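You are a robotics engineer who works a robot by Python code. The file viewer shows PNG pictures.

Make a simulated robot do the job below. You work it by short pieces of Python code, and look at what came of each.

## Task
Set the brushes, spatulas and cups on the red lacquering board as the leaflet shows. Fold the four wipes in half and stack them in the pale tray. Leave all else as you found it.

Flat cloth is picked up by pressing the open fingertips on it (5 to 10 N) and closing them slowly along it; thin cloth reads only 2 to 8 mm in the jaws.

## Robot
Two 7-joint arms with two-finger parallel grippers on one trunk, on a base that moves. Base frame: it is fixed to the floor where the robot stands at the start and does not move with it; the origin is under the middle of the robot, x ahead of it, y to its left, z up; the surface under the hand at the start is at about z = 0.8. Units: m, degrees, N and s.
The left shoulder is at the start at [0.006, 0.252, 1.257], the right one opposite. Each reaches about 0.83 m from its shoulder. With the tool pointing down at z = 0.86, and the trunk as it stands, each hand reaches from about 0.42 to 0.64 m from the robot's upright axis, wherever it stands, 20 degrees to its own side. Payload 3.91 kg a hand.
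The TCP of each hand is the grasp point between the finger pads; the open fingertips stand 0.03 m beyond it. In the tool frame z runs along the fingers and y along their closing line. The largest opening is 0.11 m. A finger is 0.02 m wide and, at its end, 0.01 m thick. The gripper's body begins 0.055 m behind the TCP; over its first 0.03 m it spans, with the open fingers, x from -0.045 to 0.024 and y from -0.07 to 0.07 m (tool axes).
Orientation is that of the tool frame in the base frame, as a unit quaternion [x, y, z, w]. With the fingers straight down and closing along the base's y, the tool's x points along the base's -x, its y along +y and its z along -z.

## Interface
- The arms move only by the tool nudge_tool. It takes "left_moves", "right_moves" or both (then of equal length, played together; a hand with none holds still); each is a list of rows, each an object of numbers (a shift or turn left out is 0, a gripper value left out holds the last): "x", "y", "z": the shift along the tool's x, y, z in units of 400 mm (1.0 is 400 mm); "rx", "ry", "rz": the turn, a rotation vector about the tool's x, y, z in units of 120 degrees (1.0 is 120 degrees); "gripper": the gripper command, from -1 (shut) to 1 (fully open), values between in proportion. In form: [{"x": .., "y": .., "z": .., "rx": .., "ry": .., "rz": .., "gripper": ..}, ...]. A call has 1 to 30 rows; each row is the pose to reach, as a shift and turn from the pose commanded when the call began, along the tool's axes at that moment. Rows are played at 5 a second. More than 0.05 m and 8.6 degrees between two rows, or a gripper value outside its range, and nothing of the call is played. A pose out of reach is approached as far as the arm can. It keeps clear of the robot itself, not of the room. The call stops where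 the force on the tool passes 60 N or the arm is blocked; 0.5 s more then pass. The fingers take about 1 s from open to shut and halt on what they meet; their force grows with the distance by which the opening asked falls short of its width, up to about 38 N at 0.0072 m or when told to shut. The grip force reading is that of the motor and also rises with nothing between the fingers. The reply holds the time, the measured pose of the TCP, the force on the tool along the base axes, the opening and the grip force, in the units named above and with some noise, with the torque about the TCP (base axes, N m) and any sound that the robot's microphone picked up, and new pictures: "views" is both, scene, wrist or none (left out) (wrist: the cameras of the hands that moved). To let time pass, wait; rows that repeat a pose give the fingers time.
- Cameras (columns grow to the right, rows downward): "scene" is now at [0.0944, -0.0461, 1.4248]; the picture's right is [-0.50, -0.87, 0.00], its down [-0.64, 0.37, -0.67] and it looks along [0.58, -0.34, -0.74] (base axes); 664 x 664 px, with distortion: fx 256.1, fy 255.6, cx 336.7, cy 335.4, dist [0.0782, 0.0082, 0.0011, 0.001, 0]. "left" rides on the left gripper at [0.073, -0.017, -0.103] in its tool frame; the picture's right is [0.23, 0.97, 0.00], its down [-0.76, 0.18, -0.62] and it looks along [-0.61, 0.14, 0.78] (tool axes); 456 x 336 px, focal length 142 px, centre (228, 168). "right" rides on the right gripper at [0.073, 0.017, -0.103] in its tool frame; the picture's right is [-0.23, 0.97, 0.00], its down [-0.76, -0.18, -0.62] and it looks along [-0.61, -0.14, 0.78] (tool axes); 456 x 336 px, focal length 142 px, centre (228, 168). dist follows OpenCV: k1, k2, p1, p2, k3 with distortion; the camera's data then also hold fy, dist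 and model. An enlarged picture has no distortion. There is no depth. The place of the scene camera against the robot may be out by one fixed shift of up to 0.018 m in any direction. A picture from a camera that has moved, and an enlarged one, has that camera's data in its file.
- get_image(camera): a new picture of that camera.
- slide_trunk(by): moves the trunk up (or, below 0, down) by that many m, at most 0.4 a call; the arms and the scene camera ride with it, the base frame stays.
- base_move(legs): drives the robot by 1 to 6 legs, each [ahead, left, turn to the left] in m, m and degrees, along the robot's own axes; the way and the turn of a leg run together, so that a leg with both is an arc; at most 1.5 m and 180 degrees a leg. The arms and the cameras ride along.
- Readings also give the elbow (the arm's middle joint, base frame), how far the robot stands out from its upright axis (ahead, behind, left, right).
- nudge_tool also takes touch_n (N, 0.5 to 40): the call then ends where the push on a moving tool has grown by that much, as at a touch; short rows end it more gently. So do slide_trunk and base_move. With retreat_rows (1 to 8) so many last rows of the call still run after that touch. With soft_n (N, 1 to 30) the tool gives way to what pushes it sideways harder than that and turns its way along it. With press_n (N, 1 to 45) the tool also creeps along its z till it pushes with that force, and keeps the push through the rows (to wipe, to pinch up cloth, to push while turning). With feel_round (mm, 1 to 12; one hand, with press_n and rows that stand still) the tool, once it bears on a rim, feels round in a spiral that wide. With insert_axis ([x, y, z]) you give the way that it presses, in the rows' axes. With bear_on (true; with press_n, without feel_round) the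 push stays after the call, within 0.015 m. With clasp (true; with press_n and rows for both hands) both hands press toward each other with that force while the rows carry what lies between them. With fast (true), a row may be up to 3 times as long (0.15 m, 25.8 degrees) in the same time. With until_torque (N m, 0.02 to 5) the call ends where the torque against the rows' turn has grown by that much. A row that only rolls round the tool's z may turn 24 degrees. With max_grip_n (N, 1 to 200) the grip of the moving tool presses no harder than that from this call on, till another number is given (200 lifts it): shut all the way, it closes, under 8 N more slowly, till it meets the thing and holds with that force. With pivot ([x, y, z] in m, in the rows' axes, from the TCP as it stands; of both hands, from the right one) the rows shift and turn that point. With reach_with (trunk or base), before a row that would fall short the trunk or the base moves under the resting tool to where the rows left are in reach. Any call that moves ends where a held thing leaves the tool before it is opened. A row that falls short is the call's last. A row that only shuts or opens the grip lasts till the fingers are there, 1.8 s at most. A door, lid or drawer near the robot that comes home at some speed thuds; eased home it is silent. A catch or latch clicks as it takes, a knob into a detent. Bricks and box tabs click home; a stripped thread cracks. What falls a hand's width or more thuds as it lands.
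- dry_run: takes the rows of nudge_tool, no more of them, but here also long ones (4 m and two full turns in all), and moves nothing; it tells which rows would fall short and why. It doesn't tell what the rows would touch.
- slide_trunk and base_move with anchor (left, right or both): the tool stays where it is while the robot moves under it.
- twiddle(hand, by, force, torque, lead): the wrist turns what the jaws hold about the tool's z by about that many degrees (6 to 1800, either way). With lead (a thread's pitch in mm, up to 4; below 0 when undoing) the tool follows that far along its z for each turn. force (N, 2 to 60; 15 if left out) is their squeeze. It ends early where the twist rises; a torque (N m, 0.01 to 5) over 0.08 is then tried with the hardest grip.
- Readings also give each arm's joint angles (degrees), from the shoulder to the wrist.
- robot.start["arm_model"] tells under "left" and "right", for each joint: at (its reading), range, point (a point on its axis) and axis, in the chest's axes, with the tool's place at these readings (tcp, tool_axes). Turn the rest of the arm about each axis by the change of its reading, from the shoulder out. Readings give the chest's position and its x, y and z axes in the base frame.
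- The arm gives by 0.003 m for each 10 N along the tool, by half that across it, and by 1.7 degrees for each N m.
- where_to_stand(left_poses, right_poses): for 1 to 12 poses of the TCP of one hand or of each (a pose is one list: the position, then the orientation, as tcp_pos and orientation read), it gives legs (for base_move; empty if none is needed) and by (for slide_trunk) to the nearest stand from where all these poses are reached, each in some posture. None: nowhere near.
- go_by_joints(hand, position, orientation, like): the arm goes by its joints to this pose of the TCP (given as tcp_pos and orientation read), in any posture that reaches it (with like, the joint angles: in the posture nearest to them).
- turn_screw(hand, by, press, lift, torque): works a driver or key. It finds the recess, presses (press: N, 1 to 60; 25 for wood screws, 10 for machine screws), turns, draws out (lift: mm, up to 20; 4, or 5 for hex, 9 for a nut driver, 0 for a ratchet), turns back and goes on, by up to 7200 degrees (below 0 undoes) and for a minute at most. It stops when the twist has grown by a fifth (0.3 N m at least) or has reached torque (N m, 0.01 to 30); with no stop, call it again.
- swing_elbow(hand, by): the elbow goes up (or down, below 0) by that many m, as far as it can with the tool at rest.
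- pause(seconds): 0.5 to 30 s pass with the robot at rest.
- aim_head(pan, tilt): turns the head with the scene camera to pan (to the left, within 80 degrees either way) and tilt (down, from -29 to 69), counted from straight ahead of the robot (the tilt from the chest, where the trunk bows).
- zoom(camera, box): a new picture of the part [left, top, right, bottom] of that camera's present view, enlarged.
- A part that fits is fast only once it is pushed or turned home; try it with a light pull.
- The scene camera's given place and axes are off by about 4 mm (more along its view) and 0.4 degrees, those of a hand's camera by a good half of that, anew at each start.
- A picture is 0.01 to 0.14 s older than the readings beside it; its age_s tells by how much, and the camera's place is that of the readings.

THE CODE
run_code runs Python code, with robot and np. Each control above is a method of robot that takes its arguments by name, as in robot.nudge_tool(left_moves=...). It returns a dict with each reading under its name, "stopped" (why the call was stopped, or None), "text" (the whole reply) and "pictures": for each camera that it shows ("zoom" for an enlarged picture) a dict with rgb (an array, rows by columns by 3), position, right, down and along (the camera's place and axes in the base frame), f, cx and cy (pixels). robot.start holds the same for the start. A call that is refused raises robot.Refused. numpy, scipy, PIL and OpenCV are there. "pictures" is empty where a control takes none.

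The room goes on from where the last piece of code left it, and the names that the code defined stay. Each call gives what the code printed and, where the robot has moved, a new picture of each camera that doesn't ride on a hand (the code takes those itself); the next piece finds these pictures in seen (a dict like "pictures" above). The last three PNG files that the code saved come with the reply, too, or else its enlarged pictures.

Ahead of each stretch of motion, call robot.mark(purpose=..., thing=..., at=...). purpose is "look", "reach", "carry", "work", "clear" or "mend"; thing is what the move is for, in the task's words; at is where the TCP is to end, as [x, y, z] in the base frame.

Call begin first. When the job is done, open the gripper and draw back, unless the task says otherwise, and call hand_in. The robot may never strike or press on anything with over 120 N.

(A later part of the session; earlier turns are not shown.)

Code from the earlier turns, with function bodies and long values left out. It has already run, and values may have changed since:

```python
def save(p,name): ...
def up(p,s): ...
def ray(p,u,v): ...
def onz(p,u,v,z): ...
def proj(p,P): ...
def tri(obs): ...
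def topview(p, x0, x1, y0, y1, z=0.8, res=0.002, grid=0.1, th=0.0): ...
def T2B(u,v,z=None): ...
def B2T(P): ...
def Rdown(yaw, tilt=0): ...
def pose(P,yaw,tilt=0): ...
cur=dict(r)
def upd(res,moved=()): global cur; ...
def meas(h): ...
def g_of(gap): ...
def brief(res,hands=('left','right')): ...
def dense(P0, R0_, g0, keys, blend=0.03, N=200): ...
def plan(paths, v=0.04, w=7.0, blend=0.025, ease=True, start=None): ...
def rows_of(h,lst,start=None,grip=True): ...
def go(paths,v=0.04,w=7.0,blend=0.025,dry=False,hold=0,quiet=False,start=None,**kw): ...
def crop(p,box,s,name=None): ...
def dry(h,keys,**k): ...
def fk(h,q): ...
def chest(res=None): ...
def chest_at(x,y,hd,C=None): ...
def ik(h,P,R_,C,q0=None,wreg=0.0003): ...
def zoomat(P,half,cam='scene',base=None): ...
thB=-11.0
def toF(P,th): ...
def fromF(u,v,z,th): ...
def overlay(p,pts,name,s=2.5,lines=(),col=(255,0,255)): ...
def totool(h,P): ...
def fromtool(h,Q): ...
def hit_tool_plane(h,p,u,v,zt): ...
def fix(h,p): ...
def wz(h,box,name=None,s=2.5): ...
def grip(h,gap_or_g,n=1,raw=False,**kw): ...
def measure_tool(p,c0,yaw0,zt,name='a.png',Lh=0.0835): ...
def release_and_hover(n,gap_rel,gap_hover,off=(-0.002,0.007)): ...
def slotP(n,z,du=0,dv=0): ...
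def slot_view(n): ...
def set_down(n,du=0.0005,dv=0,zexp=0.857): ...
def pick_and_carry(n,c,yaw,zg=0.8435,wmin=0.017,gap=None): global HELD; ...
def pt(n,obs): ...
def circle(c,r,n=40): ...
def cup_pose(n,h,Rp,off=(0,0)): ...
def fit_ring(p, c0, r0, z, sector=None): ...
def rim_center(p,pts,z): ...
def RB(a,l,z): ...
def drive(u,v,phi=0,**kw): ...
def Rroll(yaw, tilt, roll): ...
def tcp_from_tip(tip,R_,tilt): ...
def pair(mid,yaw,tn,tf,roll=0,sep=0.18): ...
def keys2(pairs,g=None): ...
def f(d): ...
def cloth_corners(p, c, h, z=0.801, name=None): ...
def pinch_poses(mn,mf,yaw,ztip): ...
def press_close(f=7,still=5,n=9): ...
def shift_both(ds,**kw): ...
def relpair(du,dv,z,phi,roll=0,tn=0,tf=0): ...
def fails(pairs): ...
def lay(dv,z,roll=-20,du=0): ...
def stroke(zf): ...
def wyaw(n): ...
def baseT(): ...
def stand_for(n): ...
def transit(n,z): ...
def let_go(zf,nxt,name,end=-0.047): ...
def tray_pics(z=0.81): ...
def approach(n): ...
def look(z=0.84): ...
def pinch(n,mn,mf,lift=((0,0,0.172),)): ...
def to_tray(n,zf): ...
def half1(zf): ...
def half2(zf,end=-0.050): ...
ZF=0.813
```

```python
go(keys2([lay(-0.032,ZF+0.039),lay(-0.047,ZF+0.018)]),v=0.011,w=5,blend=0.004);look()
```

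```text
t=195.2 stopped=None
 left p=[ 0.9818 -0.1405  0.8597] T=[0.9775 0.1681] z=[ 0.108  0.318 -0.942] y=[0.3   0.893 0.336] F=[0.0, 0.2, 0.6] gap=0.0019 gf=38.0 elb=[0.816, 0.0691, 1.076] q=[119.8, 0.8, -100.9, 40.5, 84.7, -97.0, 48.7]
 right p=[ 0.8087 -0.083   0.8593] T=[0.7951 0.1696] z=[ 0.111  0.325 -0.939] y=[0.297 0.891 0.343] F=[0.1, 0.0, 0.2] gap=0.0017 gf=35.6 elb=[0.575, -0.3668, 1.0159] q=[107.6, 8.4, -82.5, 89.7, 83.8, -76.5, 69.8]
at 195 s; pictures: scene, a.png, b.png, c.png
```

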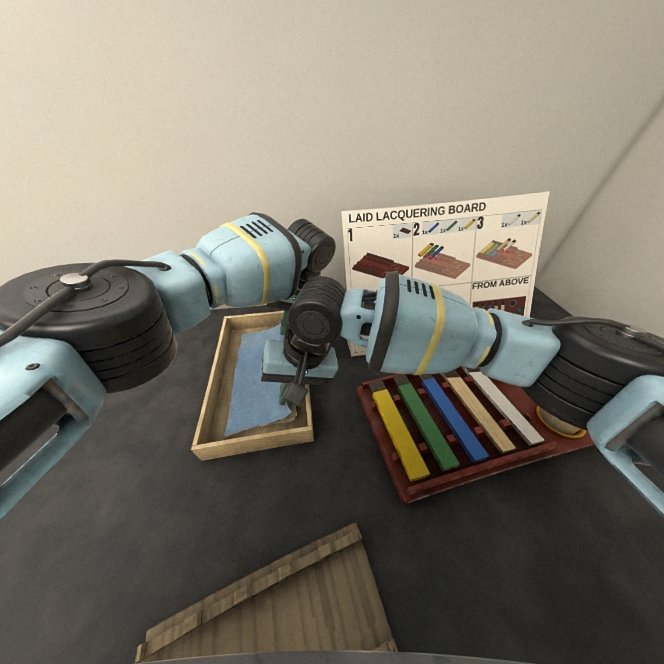

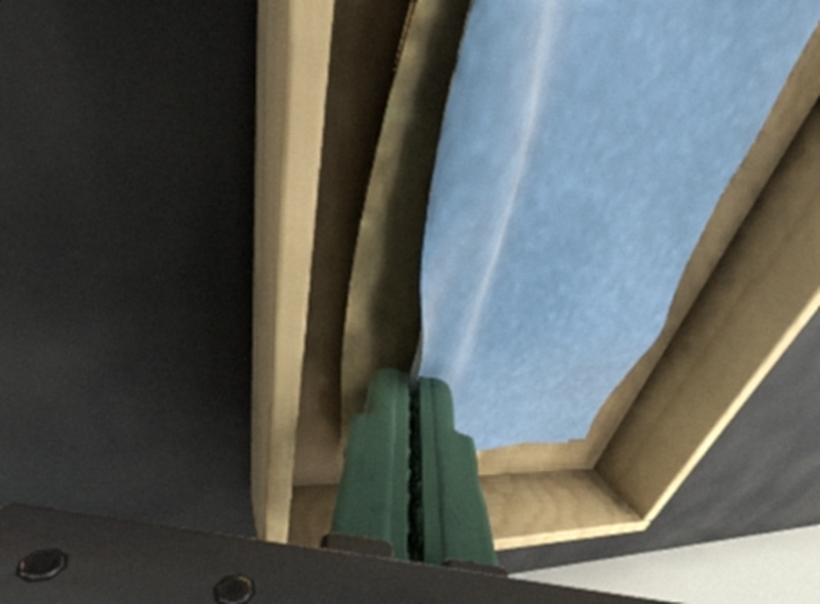

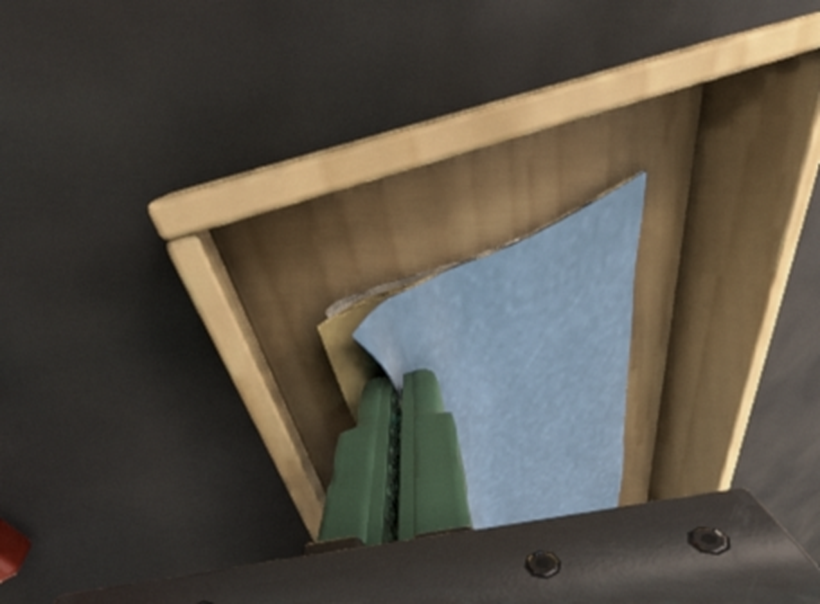

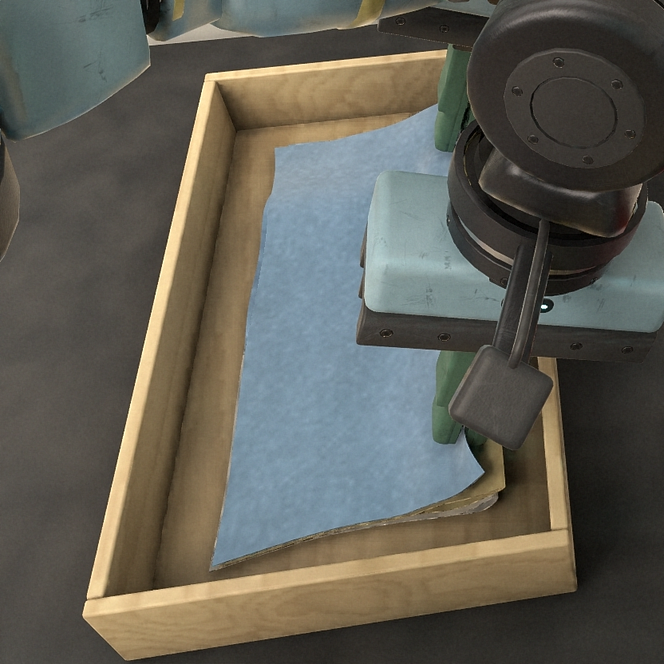

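```python
print(stand_for('pink'))
res=go(keys2([lay(-0.044,0.875),transit('pink',0.88),transit('pink',0.80),transit('pink',0.975)]),v=0.03,blend=0,dry=True)
if 'every row' in res['text']:
    r=let_go(ZF+0.006,transit('pink',0.88),'blue wipe',end=-0.047)
    save(zoomat(T2B(0.86,0.22,0.82),75),'c.png')
    if r is not None: mn,mf=approach('pink')
```

```text
[0.0613 0.7323]
rows 13 every row is in reach
t=196.1 stopped=None
 left p=[ 0.9823 -0.1388  0.8612] T=[0.9774 0.1698] z=[ 0.106  0.33  -0.938] y=[0.302 0.888 0.346] F=[0.2, 0.2, 0.6] gap=0.0141 gf=0.0 elb=[0.815, 0.068, 1.0759] q=[119.8, 0.6, -101.0, 39.9, 84.7, -97.6, 48.2]
 right p=[ 0.8091 -0.0785  0.8611] T=[0.7941 0.174 ] z=[ 0.106  0.316 -0.943] y=[0.3   0.894 0.333] F=[-0.2, 0.1, 0.2] gap=0.0141 gf=0.0 elb=[0.5781, -0.363, 1.0171] q=[108.0, 7.5, -82.6, 89.2, 83.8, -77.0, 70.3]
rows 8 every row is in reach
t=198.2 stopped=None
 left p=[ 0.9499 -0.0993  0.91  ] T=[0.9344 0.1975] z=[ 0.001 -0.004 -1.   ] y=[ 0.379  0.925 -0.004] F=[0.2, -0.2, 0.1] gap=0.0547 gf=0.1 elb=[0.8642, 0.198, 1.099] q=[123.0, 24.7, -91.6, 76.1, 92.2, -89.6, 57.1]
 right p=[ 0.7808 -0.0329  0.9102] T=[0.7531 0.2087] z=[ 0.004  0.007 -1.   ] y=[0.379 0.925 0.008] F=[0.3, -0.1, 0.1] gap=0.0549 gf=0.1 elb=[0.616, -0.2938, 1.08] q=[119.0, -6.0, -86.0, 85.5, 88.0, -93.7, 85.6]
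t=203.5 stopped=None
 left p=[0.883  0.5228 0.91  ] T=[0.6796 0.7689] z=[-0.001 -0.004 -1.   ] y=[ 0.379  0.925 -0.004] F=[-0.1, -0.1, 0.2] gap=0.0547 gf=0.0 elb=[0.7971, 0.82, 1.0989] q=[123.0, 24.7, -91.6, 76.0, 92.2, -89.7, 57.1]
 right p=[0.7141 0.5892 0.9102] T=[0.4984 0.7802] z=[ 0.004  0.007 -1.   ] y=[0.379 0.925 0.008] F=[0.4, 0.0, -0.1] gap=0.0549 gf=0.1 elb=[0.5491, 0.327, 1.079] q=[119.0, -6.0, -86.0, 85.5, 88.0, -93.6, 85.6]
leg [-0.349  0.516  0.   ] base T [0.0614 0.7368] phi -10.2 [0.65, 0.31, 0.43, 0.31]
left corners [array([0.7204, 0.8934]), array([0.7052, 0.6476])] width 0.2463 mid [0.7128 0.7705]
right corners [array([0.4694, 0.9158]), array([0.4494, 0.6668])] width 0.2498 mid [0.4594 0.7913]
vs expected [-0.0016  0.0093] [-0.0008  0.0069]
at 203 s; pictures: scene, c.png, a.png, b.png
```

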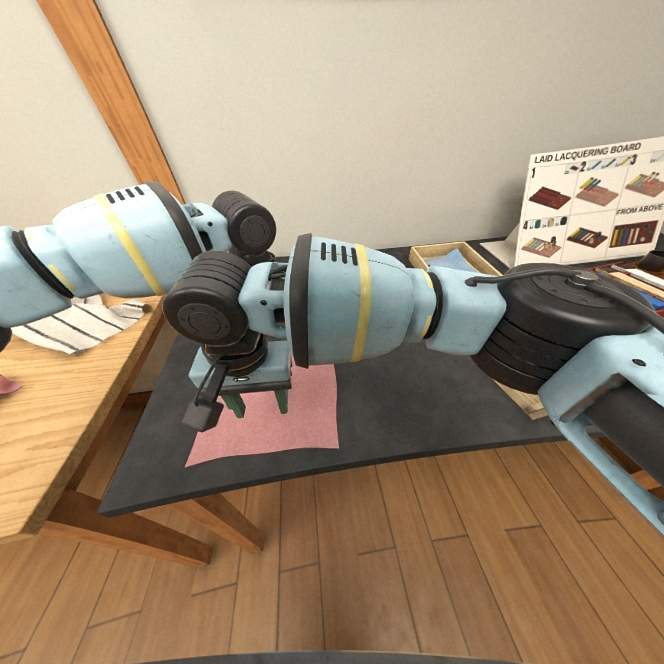

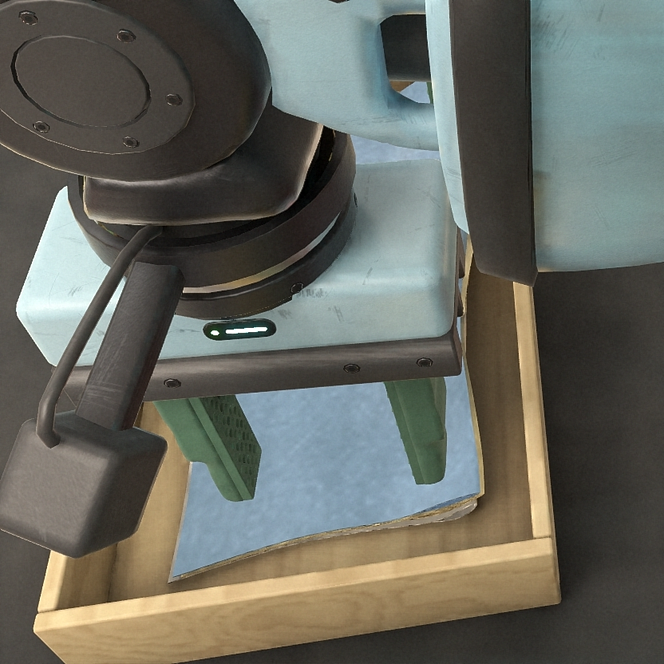

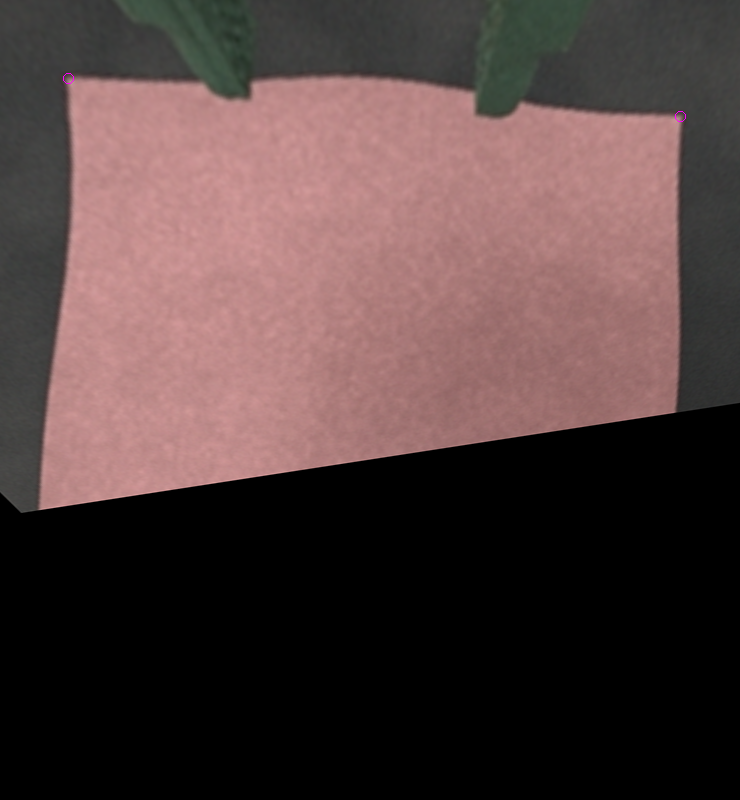

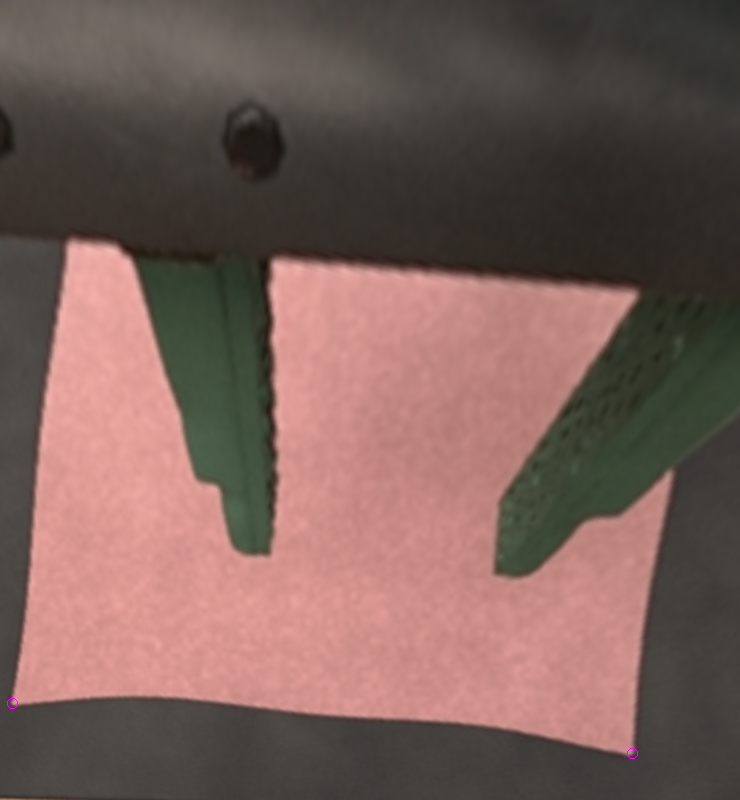

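```python
print(pinch('pink',mn,mf,lift=((0,0,0.05),(0,-0.005,0.172))))
```

```text
t=204.9 stopped=None
 left p=[0.885  0.5275 0.8368] T=[0.68  0.774] z=[ 0.002 -0.002 -1.   ] y=[ 0.379  0.925 -0.002] F=[-0.2, -0.1, -0.1] gap=0.0547 gf=0.1 elb=[0.796, 0.8218, 1.0598] q=[116.1, 24.9, -93.1, 75.4, 87.2, -83.9, 56.5]
 right p=[0.7157 0.5977 0.8369] T=[0.4973 0.7887] z=[-0.002  0.    -1.   ] y=[ 0.379  0.925 -0.   ] F=[0.1, 0.3, 0.2] gap=0.0549 gf=0.1 elb=[0.5489, 0.3389, 1.038] q=[112.2, -7.7, -91.4, 82.9, 81.8, -88.8, 84.9]
t=208.3 stopped=None
 left p=[0.8848 0.5264 0.8319] T=[0.6802 0.7729] z=[-0.001 -0.006 -1.   ] y=[ 0.381  0.925 -0.006] F=[-1.2, -0.3, 8.3] gap=0.0019 gf=34.2 elb=[0.7961, 0.8199, 1.0559] q=[115.3, 24.6, -92.9, 74.8, 86.8, -83.6, 56.1]
 right p=[0.7155 0.5977 0.8329] T=[0.4972 0.7887] z=[ 0.006 -0.001 -1.   ] y=[0.379 0.925 0.001] F=[0.7, -0.2, 5.8] gap=0.0017 gf=37.8 elb=[0.548, 0.3381, 1.035] q=[111.6, -7.6, -91.6, 82.9, 81.0, -88.4, 85.0]
rows 9 every row is in reach
t=210.5 stopped=None
 left p=[0.8838 0.5214 1.0008] T=[0.6808 0.7678] z=[ 0.     0.002 -1.   ] y=[0.382 0.924 0.002] F=[-0.1, -0.1, -0.1] gap=0.0019 gf=34.0 elb=[0.792, 0.8112, 1.139] q=[129.7, 22.8, -86.5, 72.1, 95.8, -99.2, 55.6]
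 right p=[0.7155 0.5932 1.0017] T=[0.4985 0.7844] z=[ 0.002 -0.    -1.   ] y=[0.379 0.925 0.   ] F=[0.2, -0.3, -0.2] gap=0.0017 gf=38.2 elb=[0.549, 0.3391, 1.1379] q=[128.7, -7.7, -80.5, 81.6, 96.7, -99.4, 84.8]
True
at 211 s; pictures: scene, a.png, b.png, c.png
```

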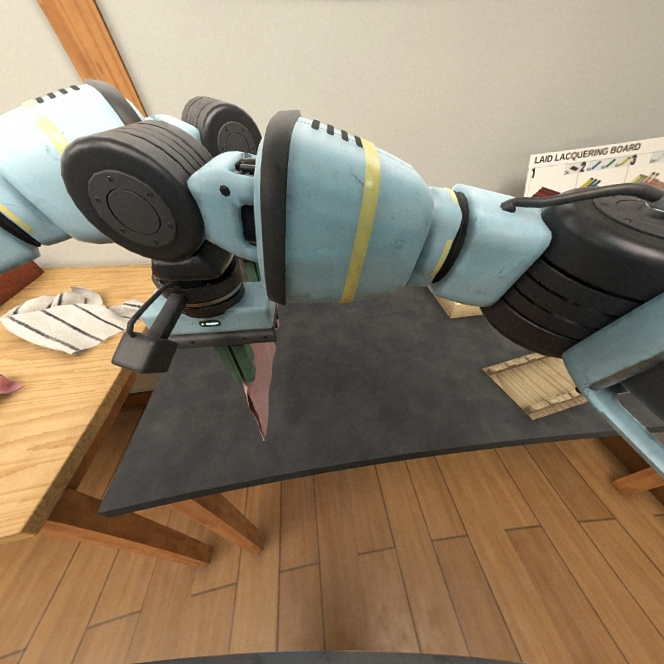

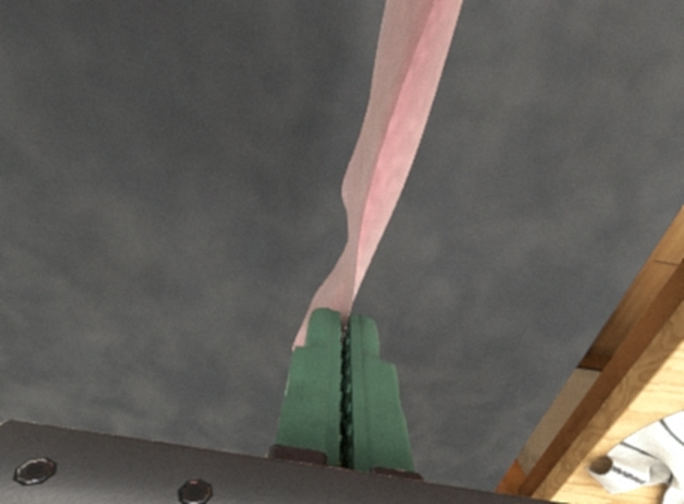

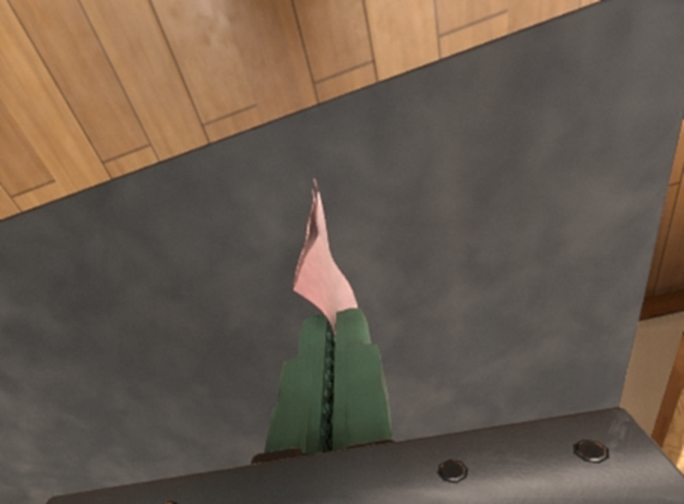

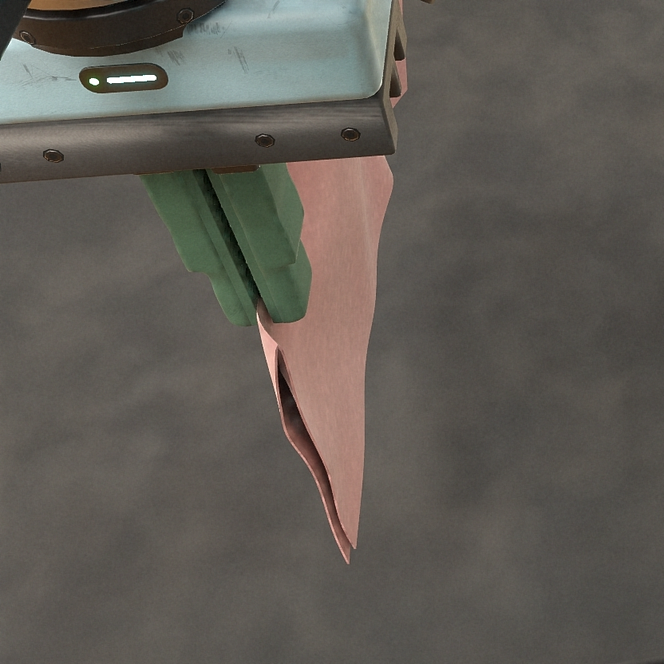

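```python
ZF=0.816
to_tray('pink',ZF-0.002)
```

```text
t=216.0 stopped=None
 left p=[ 0.9654 -0.0888  1.0002] T=[0.946  0.2122] z=[ 0.     0.002 -1.   ] y=[0.386 0.922 0.002] F=[0.2, -0.4, 0.2] gap=0.0019 gf=33.9 elb=[0.8751, 0.2021, 1.1391] q=[129.6, 22.9, -86.6, 72.2, 95.8, -99.2, 55.7]
 right p=[ 0.7976 -0.0167  1.0017] T=[0.7641 0.2293] z=[ 0.002 -0.    -1.   ] y=[0.384 0.923 0.   ] F=[0.3, 0.1, -0.3] gap=0.0017 gf=38.3 elb=[0.6301, -0.27, 1.138] q=[128.7, -7.7, -80.5, 81.6, 96.7, -99.4, 84.8]
leg [ 0.353 -0.513  0.   ] base T [0.3271 0.185 ] phi -10.3 [0.66, 0.31, 0.42, 0.31]
rows 12 every row is in reach
t=218.7 stopped=None
 left p=[ 1.0137 -0.0405  0.9577] T=[0.9771 0.273 ] z=[ 0.111  0.321 -0.941] y=[0.301 0.891 0.34 ] F=[-0.1, 0.0, 0.5] gap=0.0019 gf=34.6 elb=[0.8711, 0.1821, 1.141] q=[131.2, 19.3, -100.8, 64.4, 90.0, -103.7, 52.3]
 right p=[0.8411 0.0176 0.9577] T=[0.795  0.2753] z=[ 0.105  0.326 -0.939] y=[0.298 0.891 0.343] F=[0.3, 0.0, 0.4] gap=0.0017 gf=38.1 elb=[0.6309, -0.2801, 1.0769] q=[117.7, -6.3, -77.9, 79.6, 90.0, -82.4, 75.4]
at 219 s; pictures: scene, a.png, b.png, c.png
```

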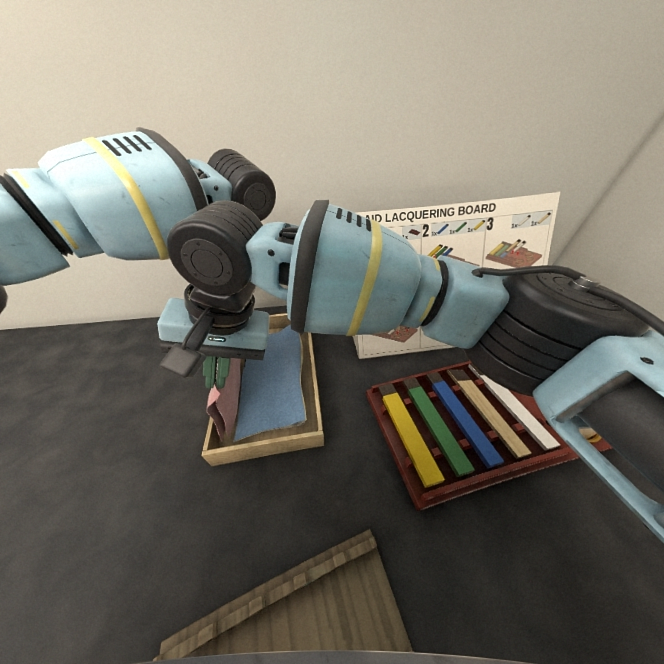

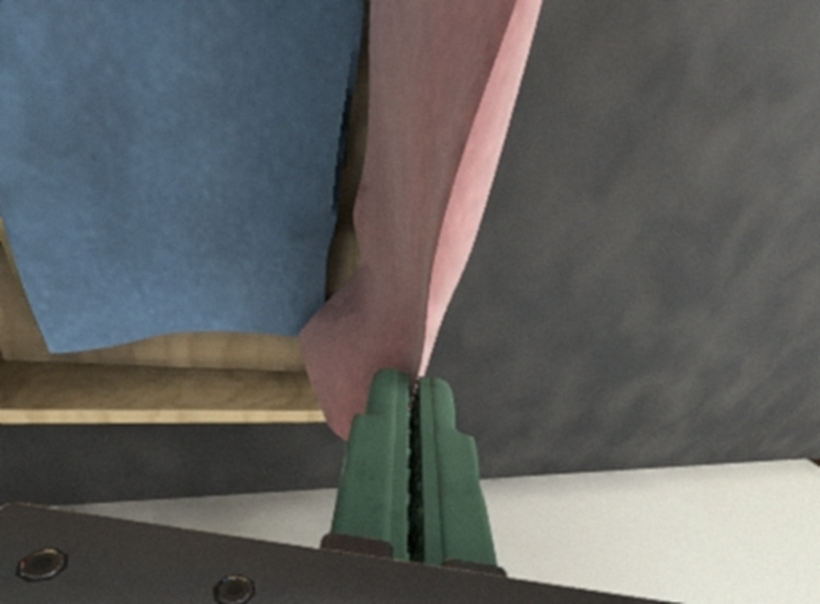

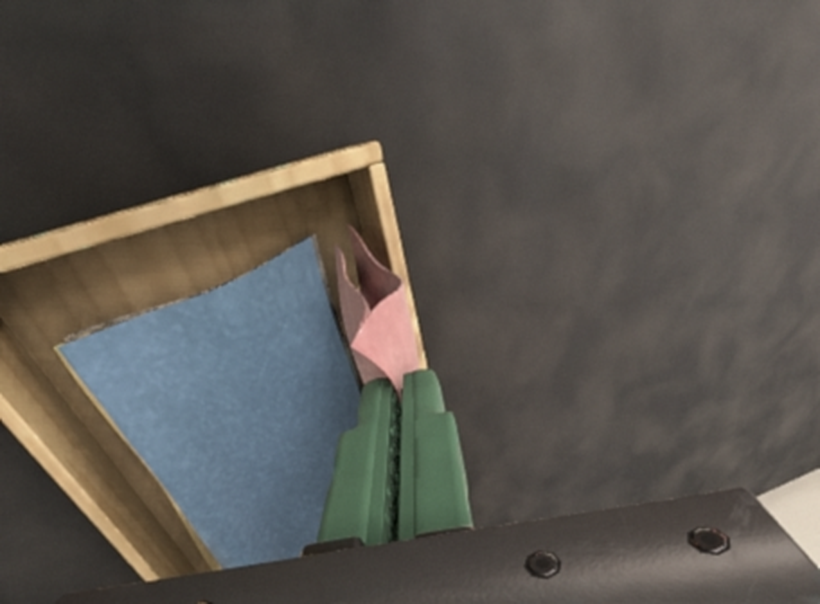

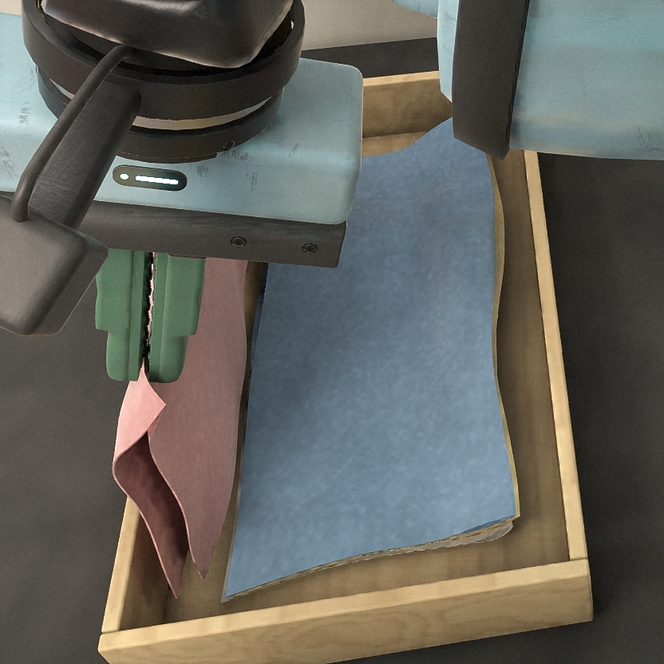

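```python
go(keys2([lay(0.054,0.920),lay(0.023,0.909),lay(-0.010,0.880)]),v=0.011,w=5,blend=0.003);look()
```

```text
t=221.7 stopped=None
 left p=[ 0.9925 -0.1054  0.9084] T=[0.9769 0.2048] z=[ 0.106  0.33  -0.938] y=[0.3   0.889 0.346] F=[-0.1, 0.4, 0.5] gap=0.0019 gf=33.9 elb=[0.85, 0.1139, 1.1079] q=[125.4, 7.2, -100.8, 51.8, 88.0, -101.4, 52.7]
 right p=[ 0.8184 -0.0465  0.9088] T=[0.7931 0.2073] z=[ 0.117  0.32  -0.94 ] y=[0.302 0.89  0.341] F=[-0.1, 0.0, 0.1] gap=0.0017 gf=38.0 elb=[0.6019, -0.344, 1.0469] q=[113.1, 5.8, -81.0, 91.3, 87.3, -79.0, 74.8]
at 222 s; pictures: scene, a.png, b.png, c.png
```

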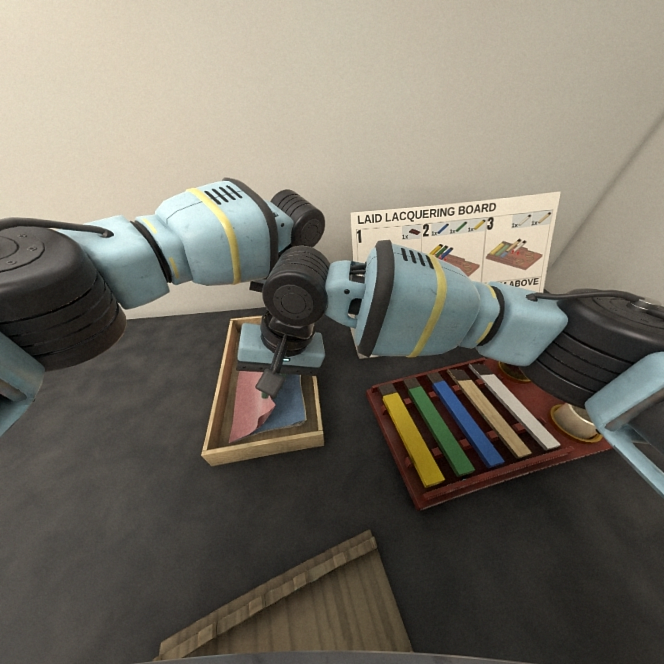

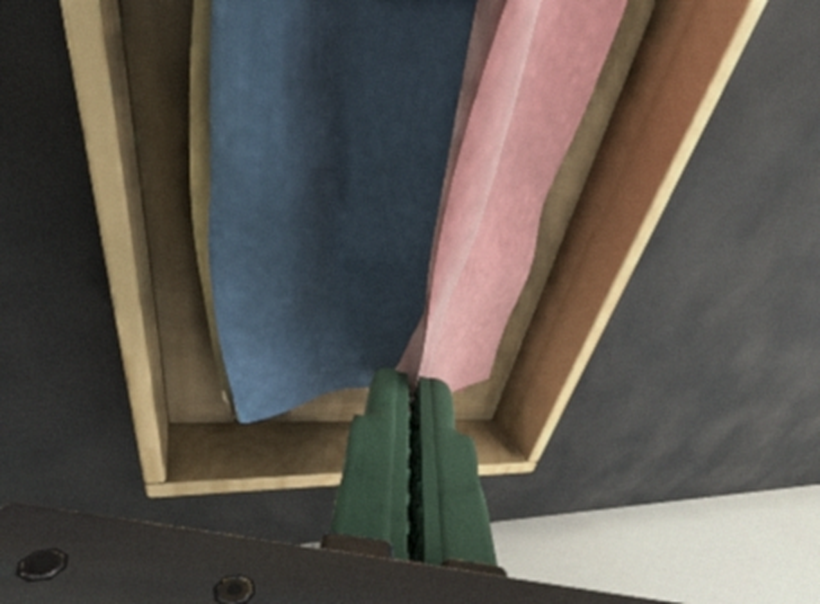

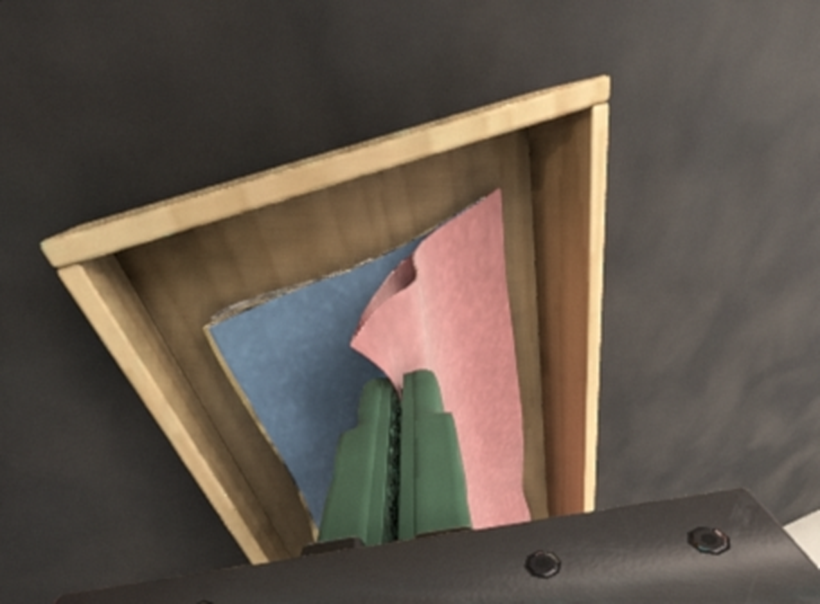

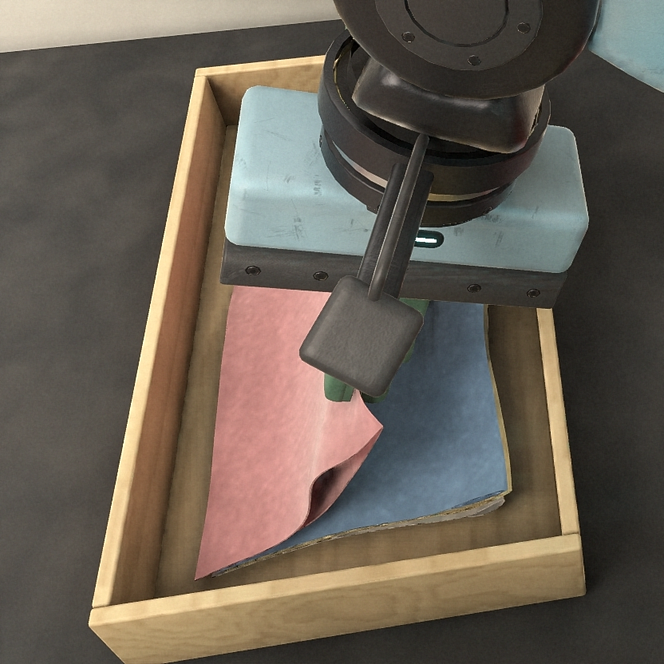

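```python
go(keys2([lay(-0.032,0.858),lay(-0.048,0.837)]),v=0.011,w=5,blend=0.004);look()
```

```text
t=223.4 stopped=None
 left p=[ 0.9817 -0.141   0.8651] T=[0.9775 0.1676] z=[ 0.108  0.32  -0.941] y=[0.3   0.892 0.338] F=[0.1, 0.0, 0.6] gap=0.0019 gf=34.4 elb=[0.828, 0.0741, 1.079] q=[120.4, -0.6, -100.9, 41.4, 85.6, -98.0, 51.2]
 right p=[ 0.8082 -0.0828  0.8653] T=[0.7945 0.1696] z=[ 0.107  0.324 -0.94 ] y=[0.298 0.892 0.341] F=[0.0, 0.2, 0.4] gap=0.0017 gf=38.4 elb=[0.58, -0.371, 1.02] q=[108.5, 11.7, -82.7, 94.2, 84.9, -76.7, 70.9]
at 223 s; pictures: scene, a.png, b.png, c.png
```

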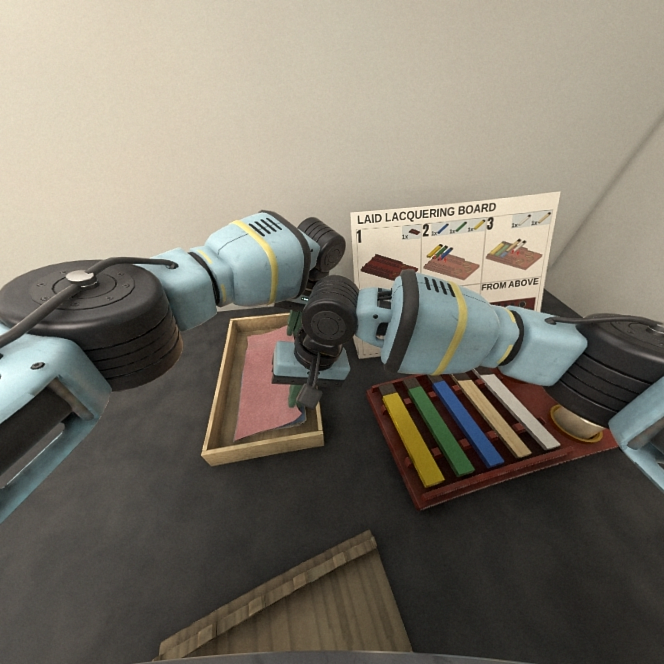

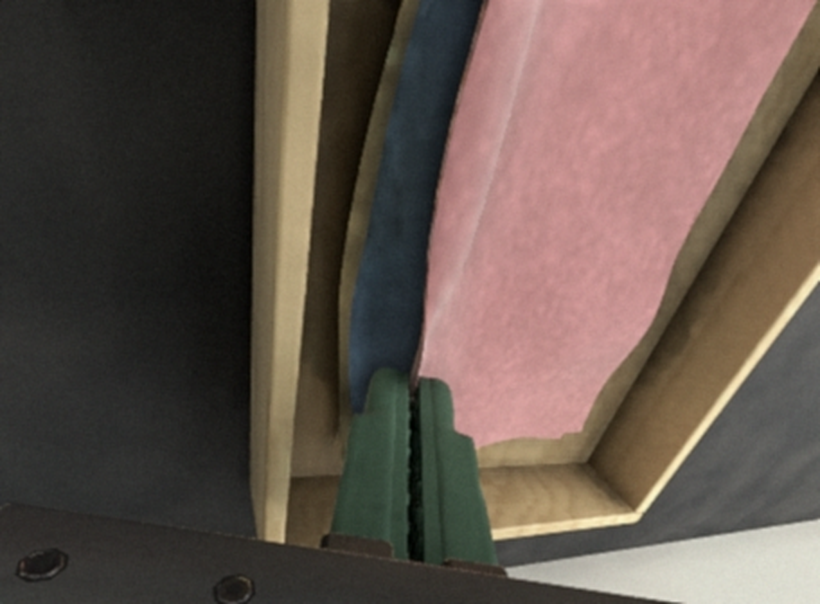

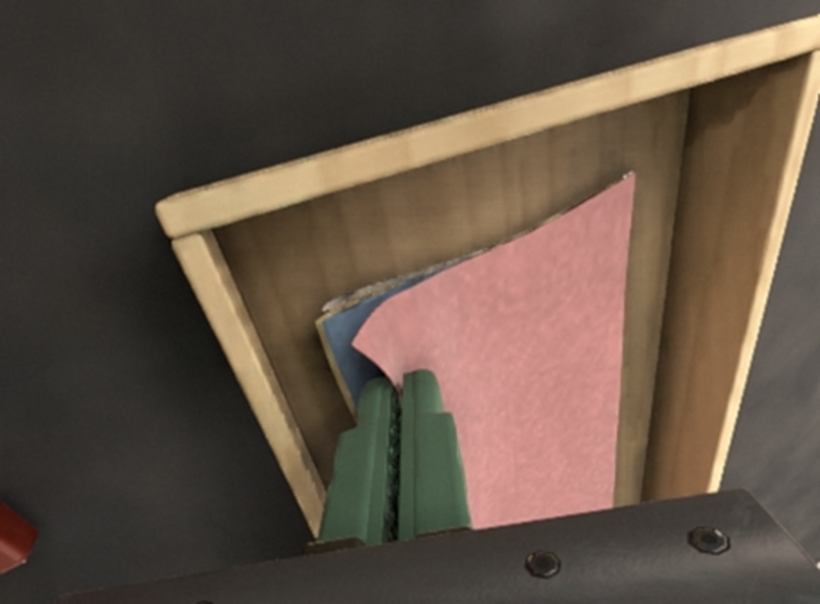

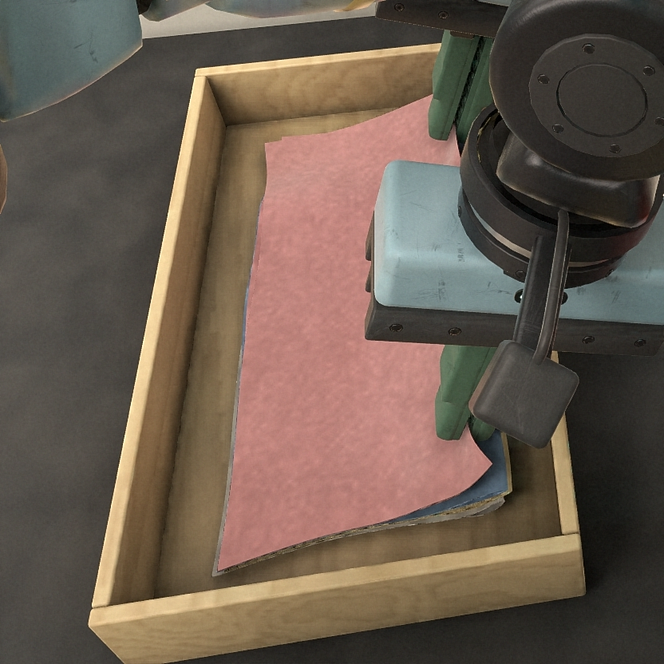

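```python
x0,y0,hd=cur['robot x, y, heading'];ch,sh=np.cos(np.radians(hd)),np.sin(np.radians(hd))
up_=lay(-0.045,0.89)
fin={'left':(RB(0.42,0.36,0.97),Rdown(hd,10)),'right':(RB(0.33,-0.36,0.99),Rdown(hd,10))}
ks=keys2([up_,fin],g=[None,1.0])
res=go(ks,v=[0.02,0.04],w=6,blend=0.012,dry=True)
print([B2T(fin[h][0]) for h in fin])
for h in fin:
    q,e,a,pts=ik(h,*fin[h],chest(),q0=cur[h+'_joint angles']);print(h,q.round(0),B2T(pts[3]))
```

```text
rows 16 every row is in reach
[array([0.8048, 0.464 , 0.97  ]), array([ 0.5875, -0.2283,  0.99  ])]
left [132.  79. -88. 127.  92. -92.  48.] [0.5929 0.7157 1.1059]
right [123.  89. -70. 141. 100. -98.  53.] [ 0.3271 -0.4113  1.0981]
at 223 s; pictures: scene
```

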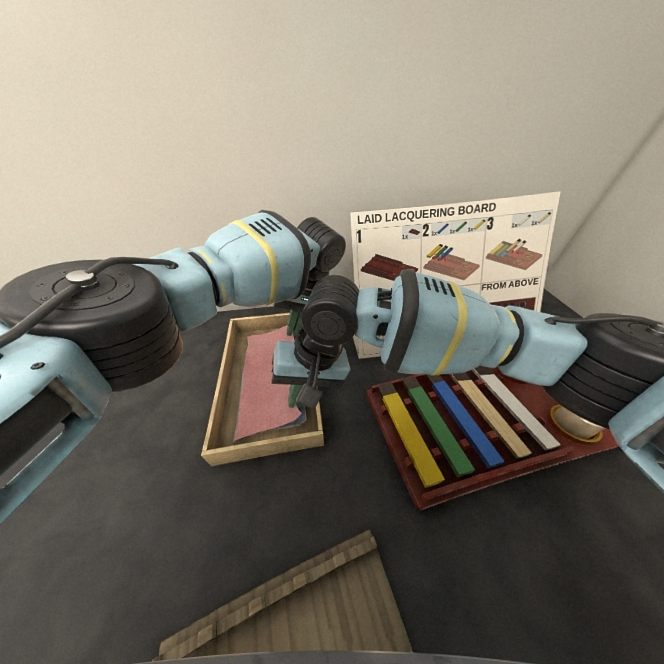

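```python
robot.mark(purpose='clear',thing='pink wipe',at=[float(x) for x in fin['right'][0]])
go(keys2([lay(-0.045,0.839)],g=g_of(0.014)),v=0.002,blend=0,hold=1)
r=go(keys2([lay(-0.045,0.90),fin],g=[None,1.0]),v=[0.02,0.04],w=6,blend=0.012)
SF=robot.get_image(camera='scene')['pictures']['scene']
Ft=zoomat(T2B(0.86,0.22,0.82),85,base=SF);save(Ft,'a.png')
Fb=zoomat([0.65,-0.39,0.83],150,base=SF);save(Fb,'b.png')
Fe=zoomat(T2B(0.765,0.22,0.82),45,base=SF);save(Fe,'c.png')
```

```text
t=224.1 stopped=None
 left p=[ 0.9818 -0.1384  0.8671] T=[0.9768 0.1701] z=[ 0.114  0.327 -0.938] y=[0.301 0.889 0.346] F=[0.1, 0.4, 0.5] gap=0.0139 gf=0.0 elb=[0.829, 0.077, 1.081] q=[120.6, -0.1, -101.0, 42.4, 85.4, -98.4, 51.6]
 right p=[ 0.8094 -0.0804  0.8663] T=[0.7949 0.1723] z=[ 0.107  0.324 -0.94 ] y=[0.298 0.892 0.341] F=[0.0, 0.1, 0.0] gap=0.0139 gf=0.1 elb=[0.581, -0.3691, 1.0211] q=[108.6, 11.3, -82.7, 93.9, 85.0, -76.8, 71.0]
t=227.8 stopped=None
 left p=[0.9069 0.194  0.97  ] T=[0.8034 0.4634] z=[ 0.156 -0.084 -0.984] y=[ 0.47   0.883 -0.001] F=[0.1, -0.1, 0.2] gap=0.1098 gf=0.1 elb=[0.783, 0.5002, 1.1109] q=[135.9, 78.8, -92.9, 127.5, 92.0, -91.1, 49.0]
 right p=[ 0.4873 -0.3978  0.9893] T=[ 0.586  -0.2288] z=[ 0.153 -0.077 -0.985] y=[0.471 0.882 0.004] F=[0.5, 0.5, -0.2] gap=0.1098 gf=0.1 elb=[0.1789, -0.4888, 1.098] q=[120.1, 89.9, -67.7, 142.6, 99.6, -97.0, 53.2]
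at 228 s; pictures: scene, a.png, b.png, c.png
```

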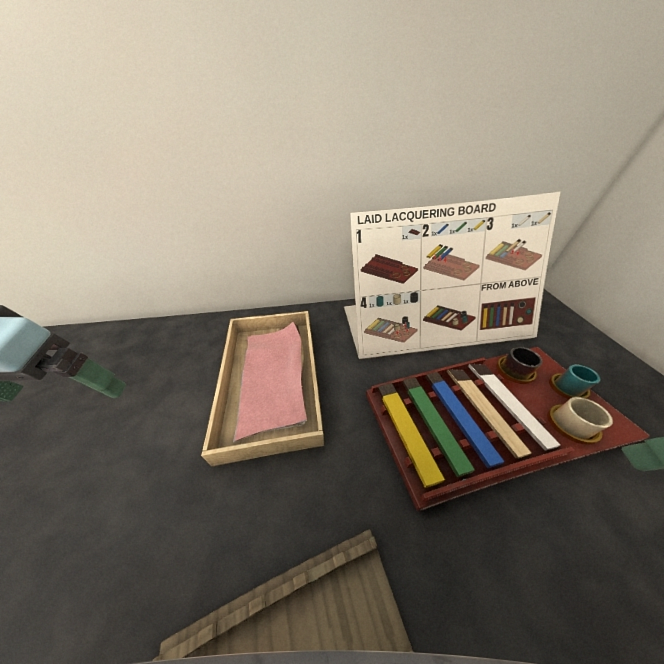

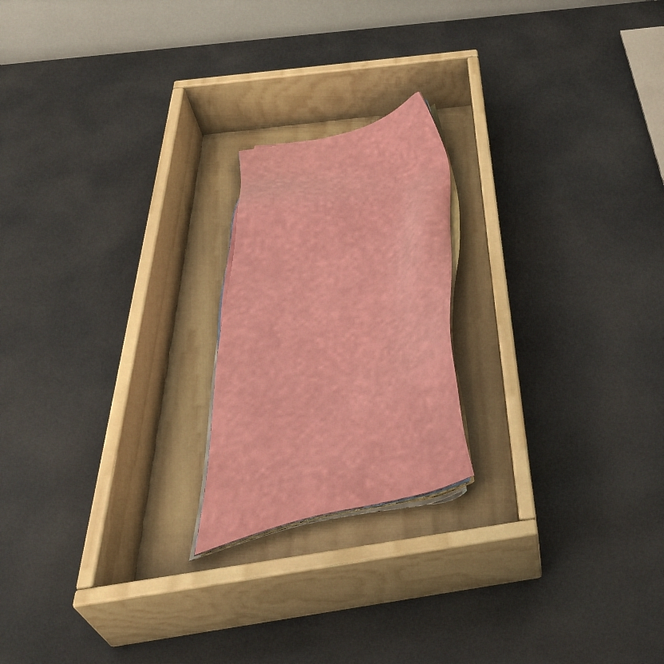

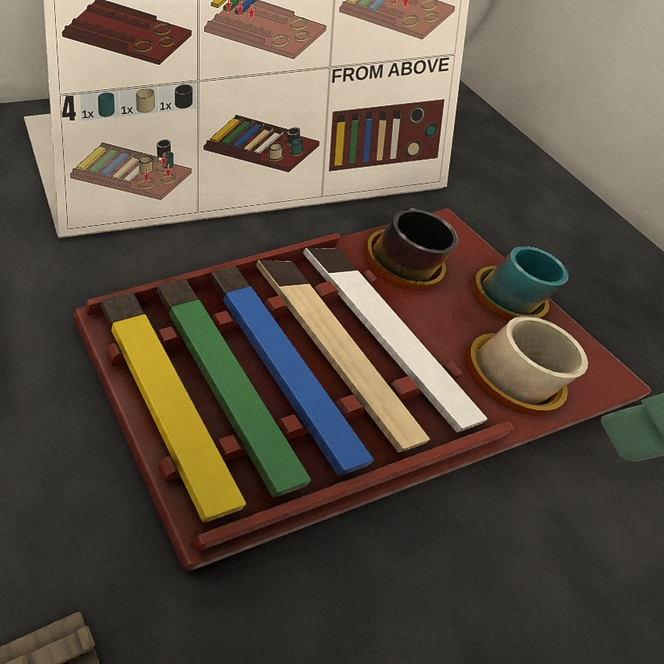

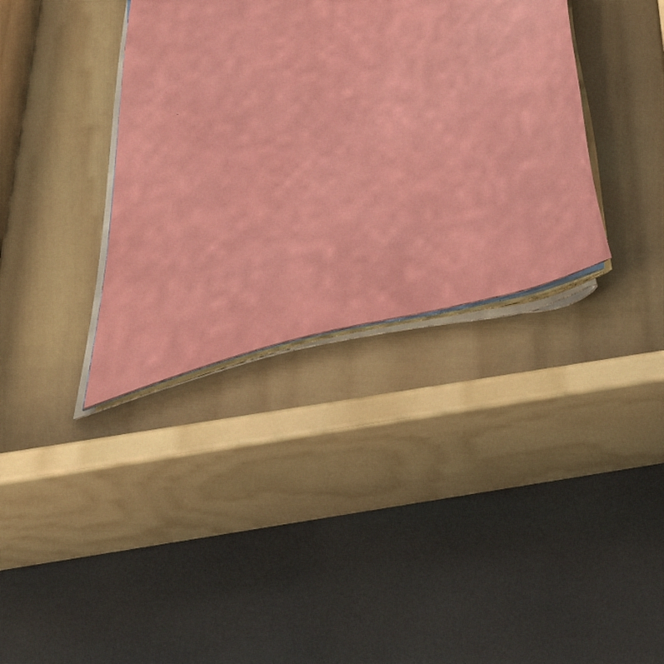

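```python
save(zoomat(fromF(0.785,-0.19,0.835,thB),62,base=SF),'a.png')
save(zoomat(fromF(0.70,-0.38,0.835,thB),70,base=SF),'b.png')
WLf=wz('left',[0,40,200,190],'c.png')
print('tray corners now',[B2T(onz(Ft,u,v,0.845))[:2] for u,v in((74,592),(536,521),(477,50),(174,82))])
```

```text
tray corners now [array([0.7391, 0.3114]), array([0.7351, 0.1311]), array([1.0386, 0.1244]), array([1.0413, 0.305 ])]
at 228 s; pictures: a.png, b.png, c.png
```

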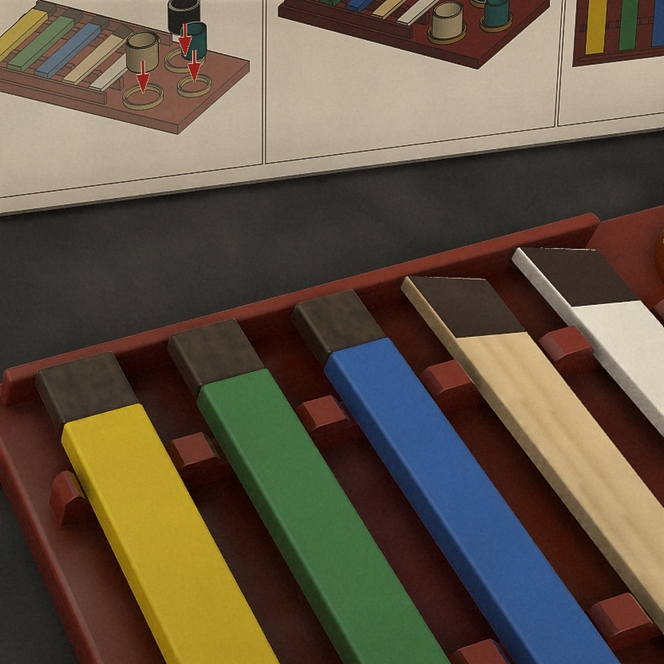

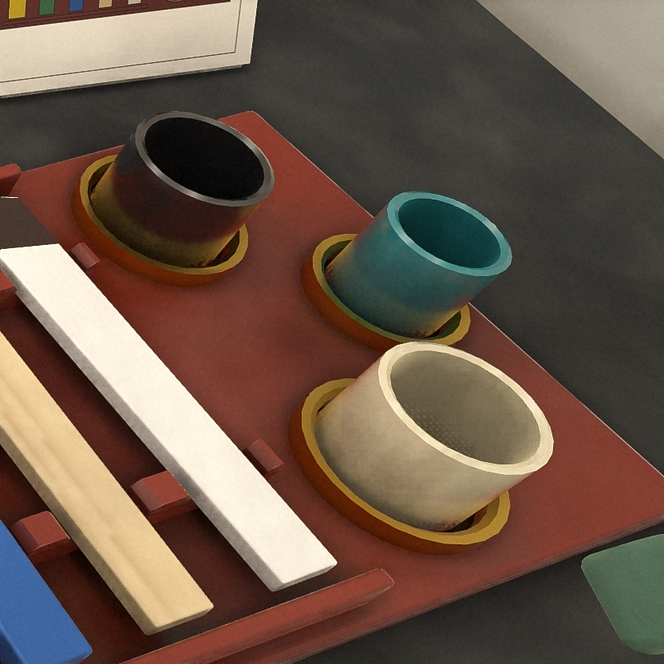

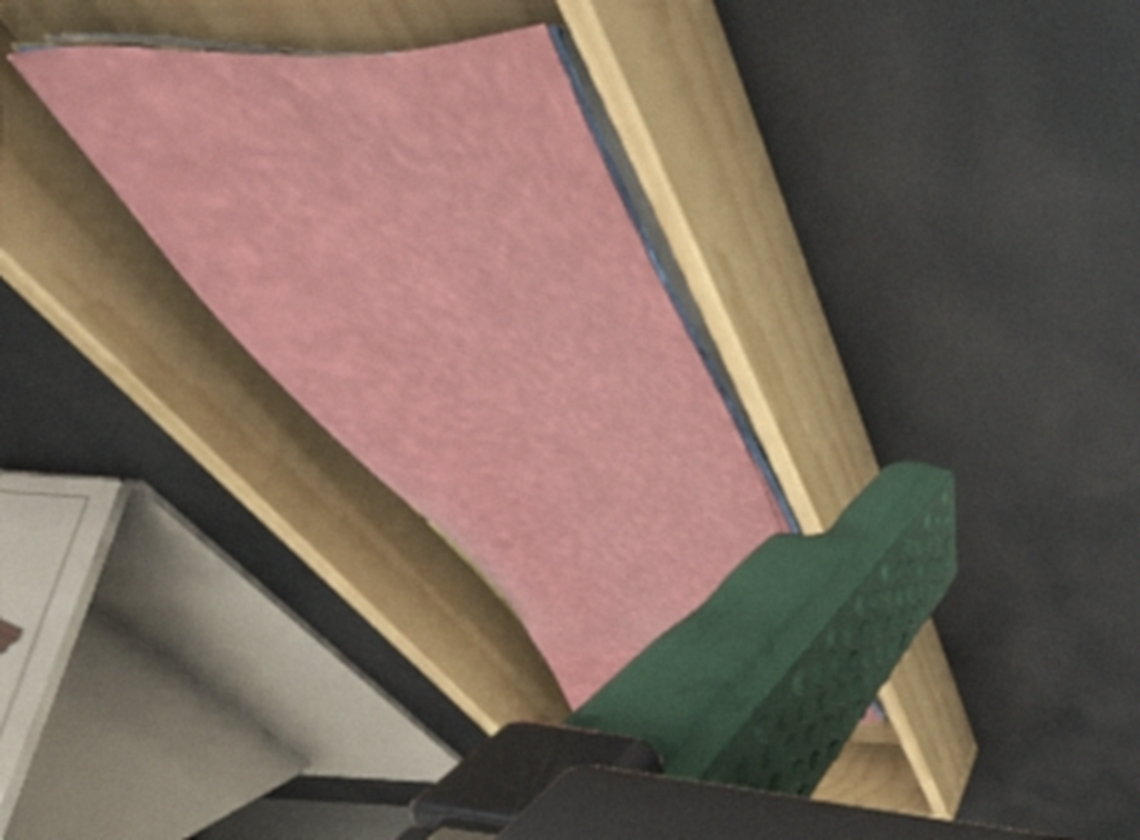

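Request:
hand_in()

```text
Handed in.
```

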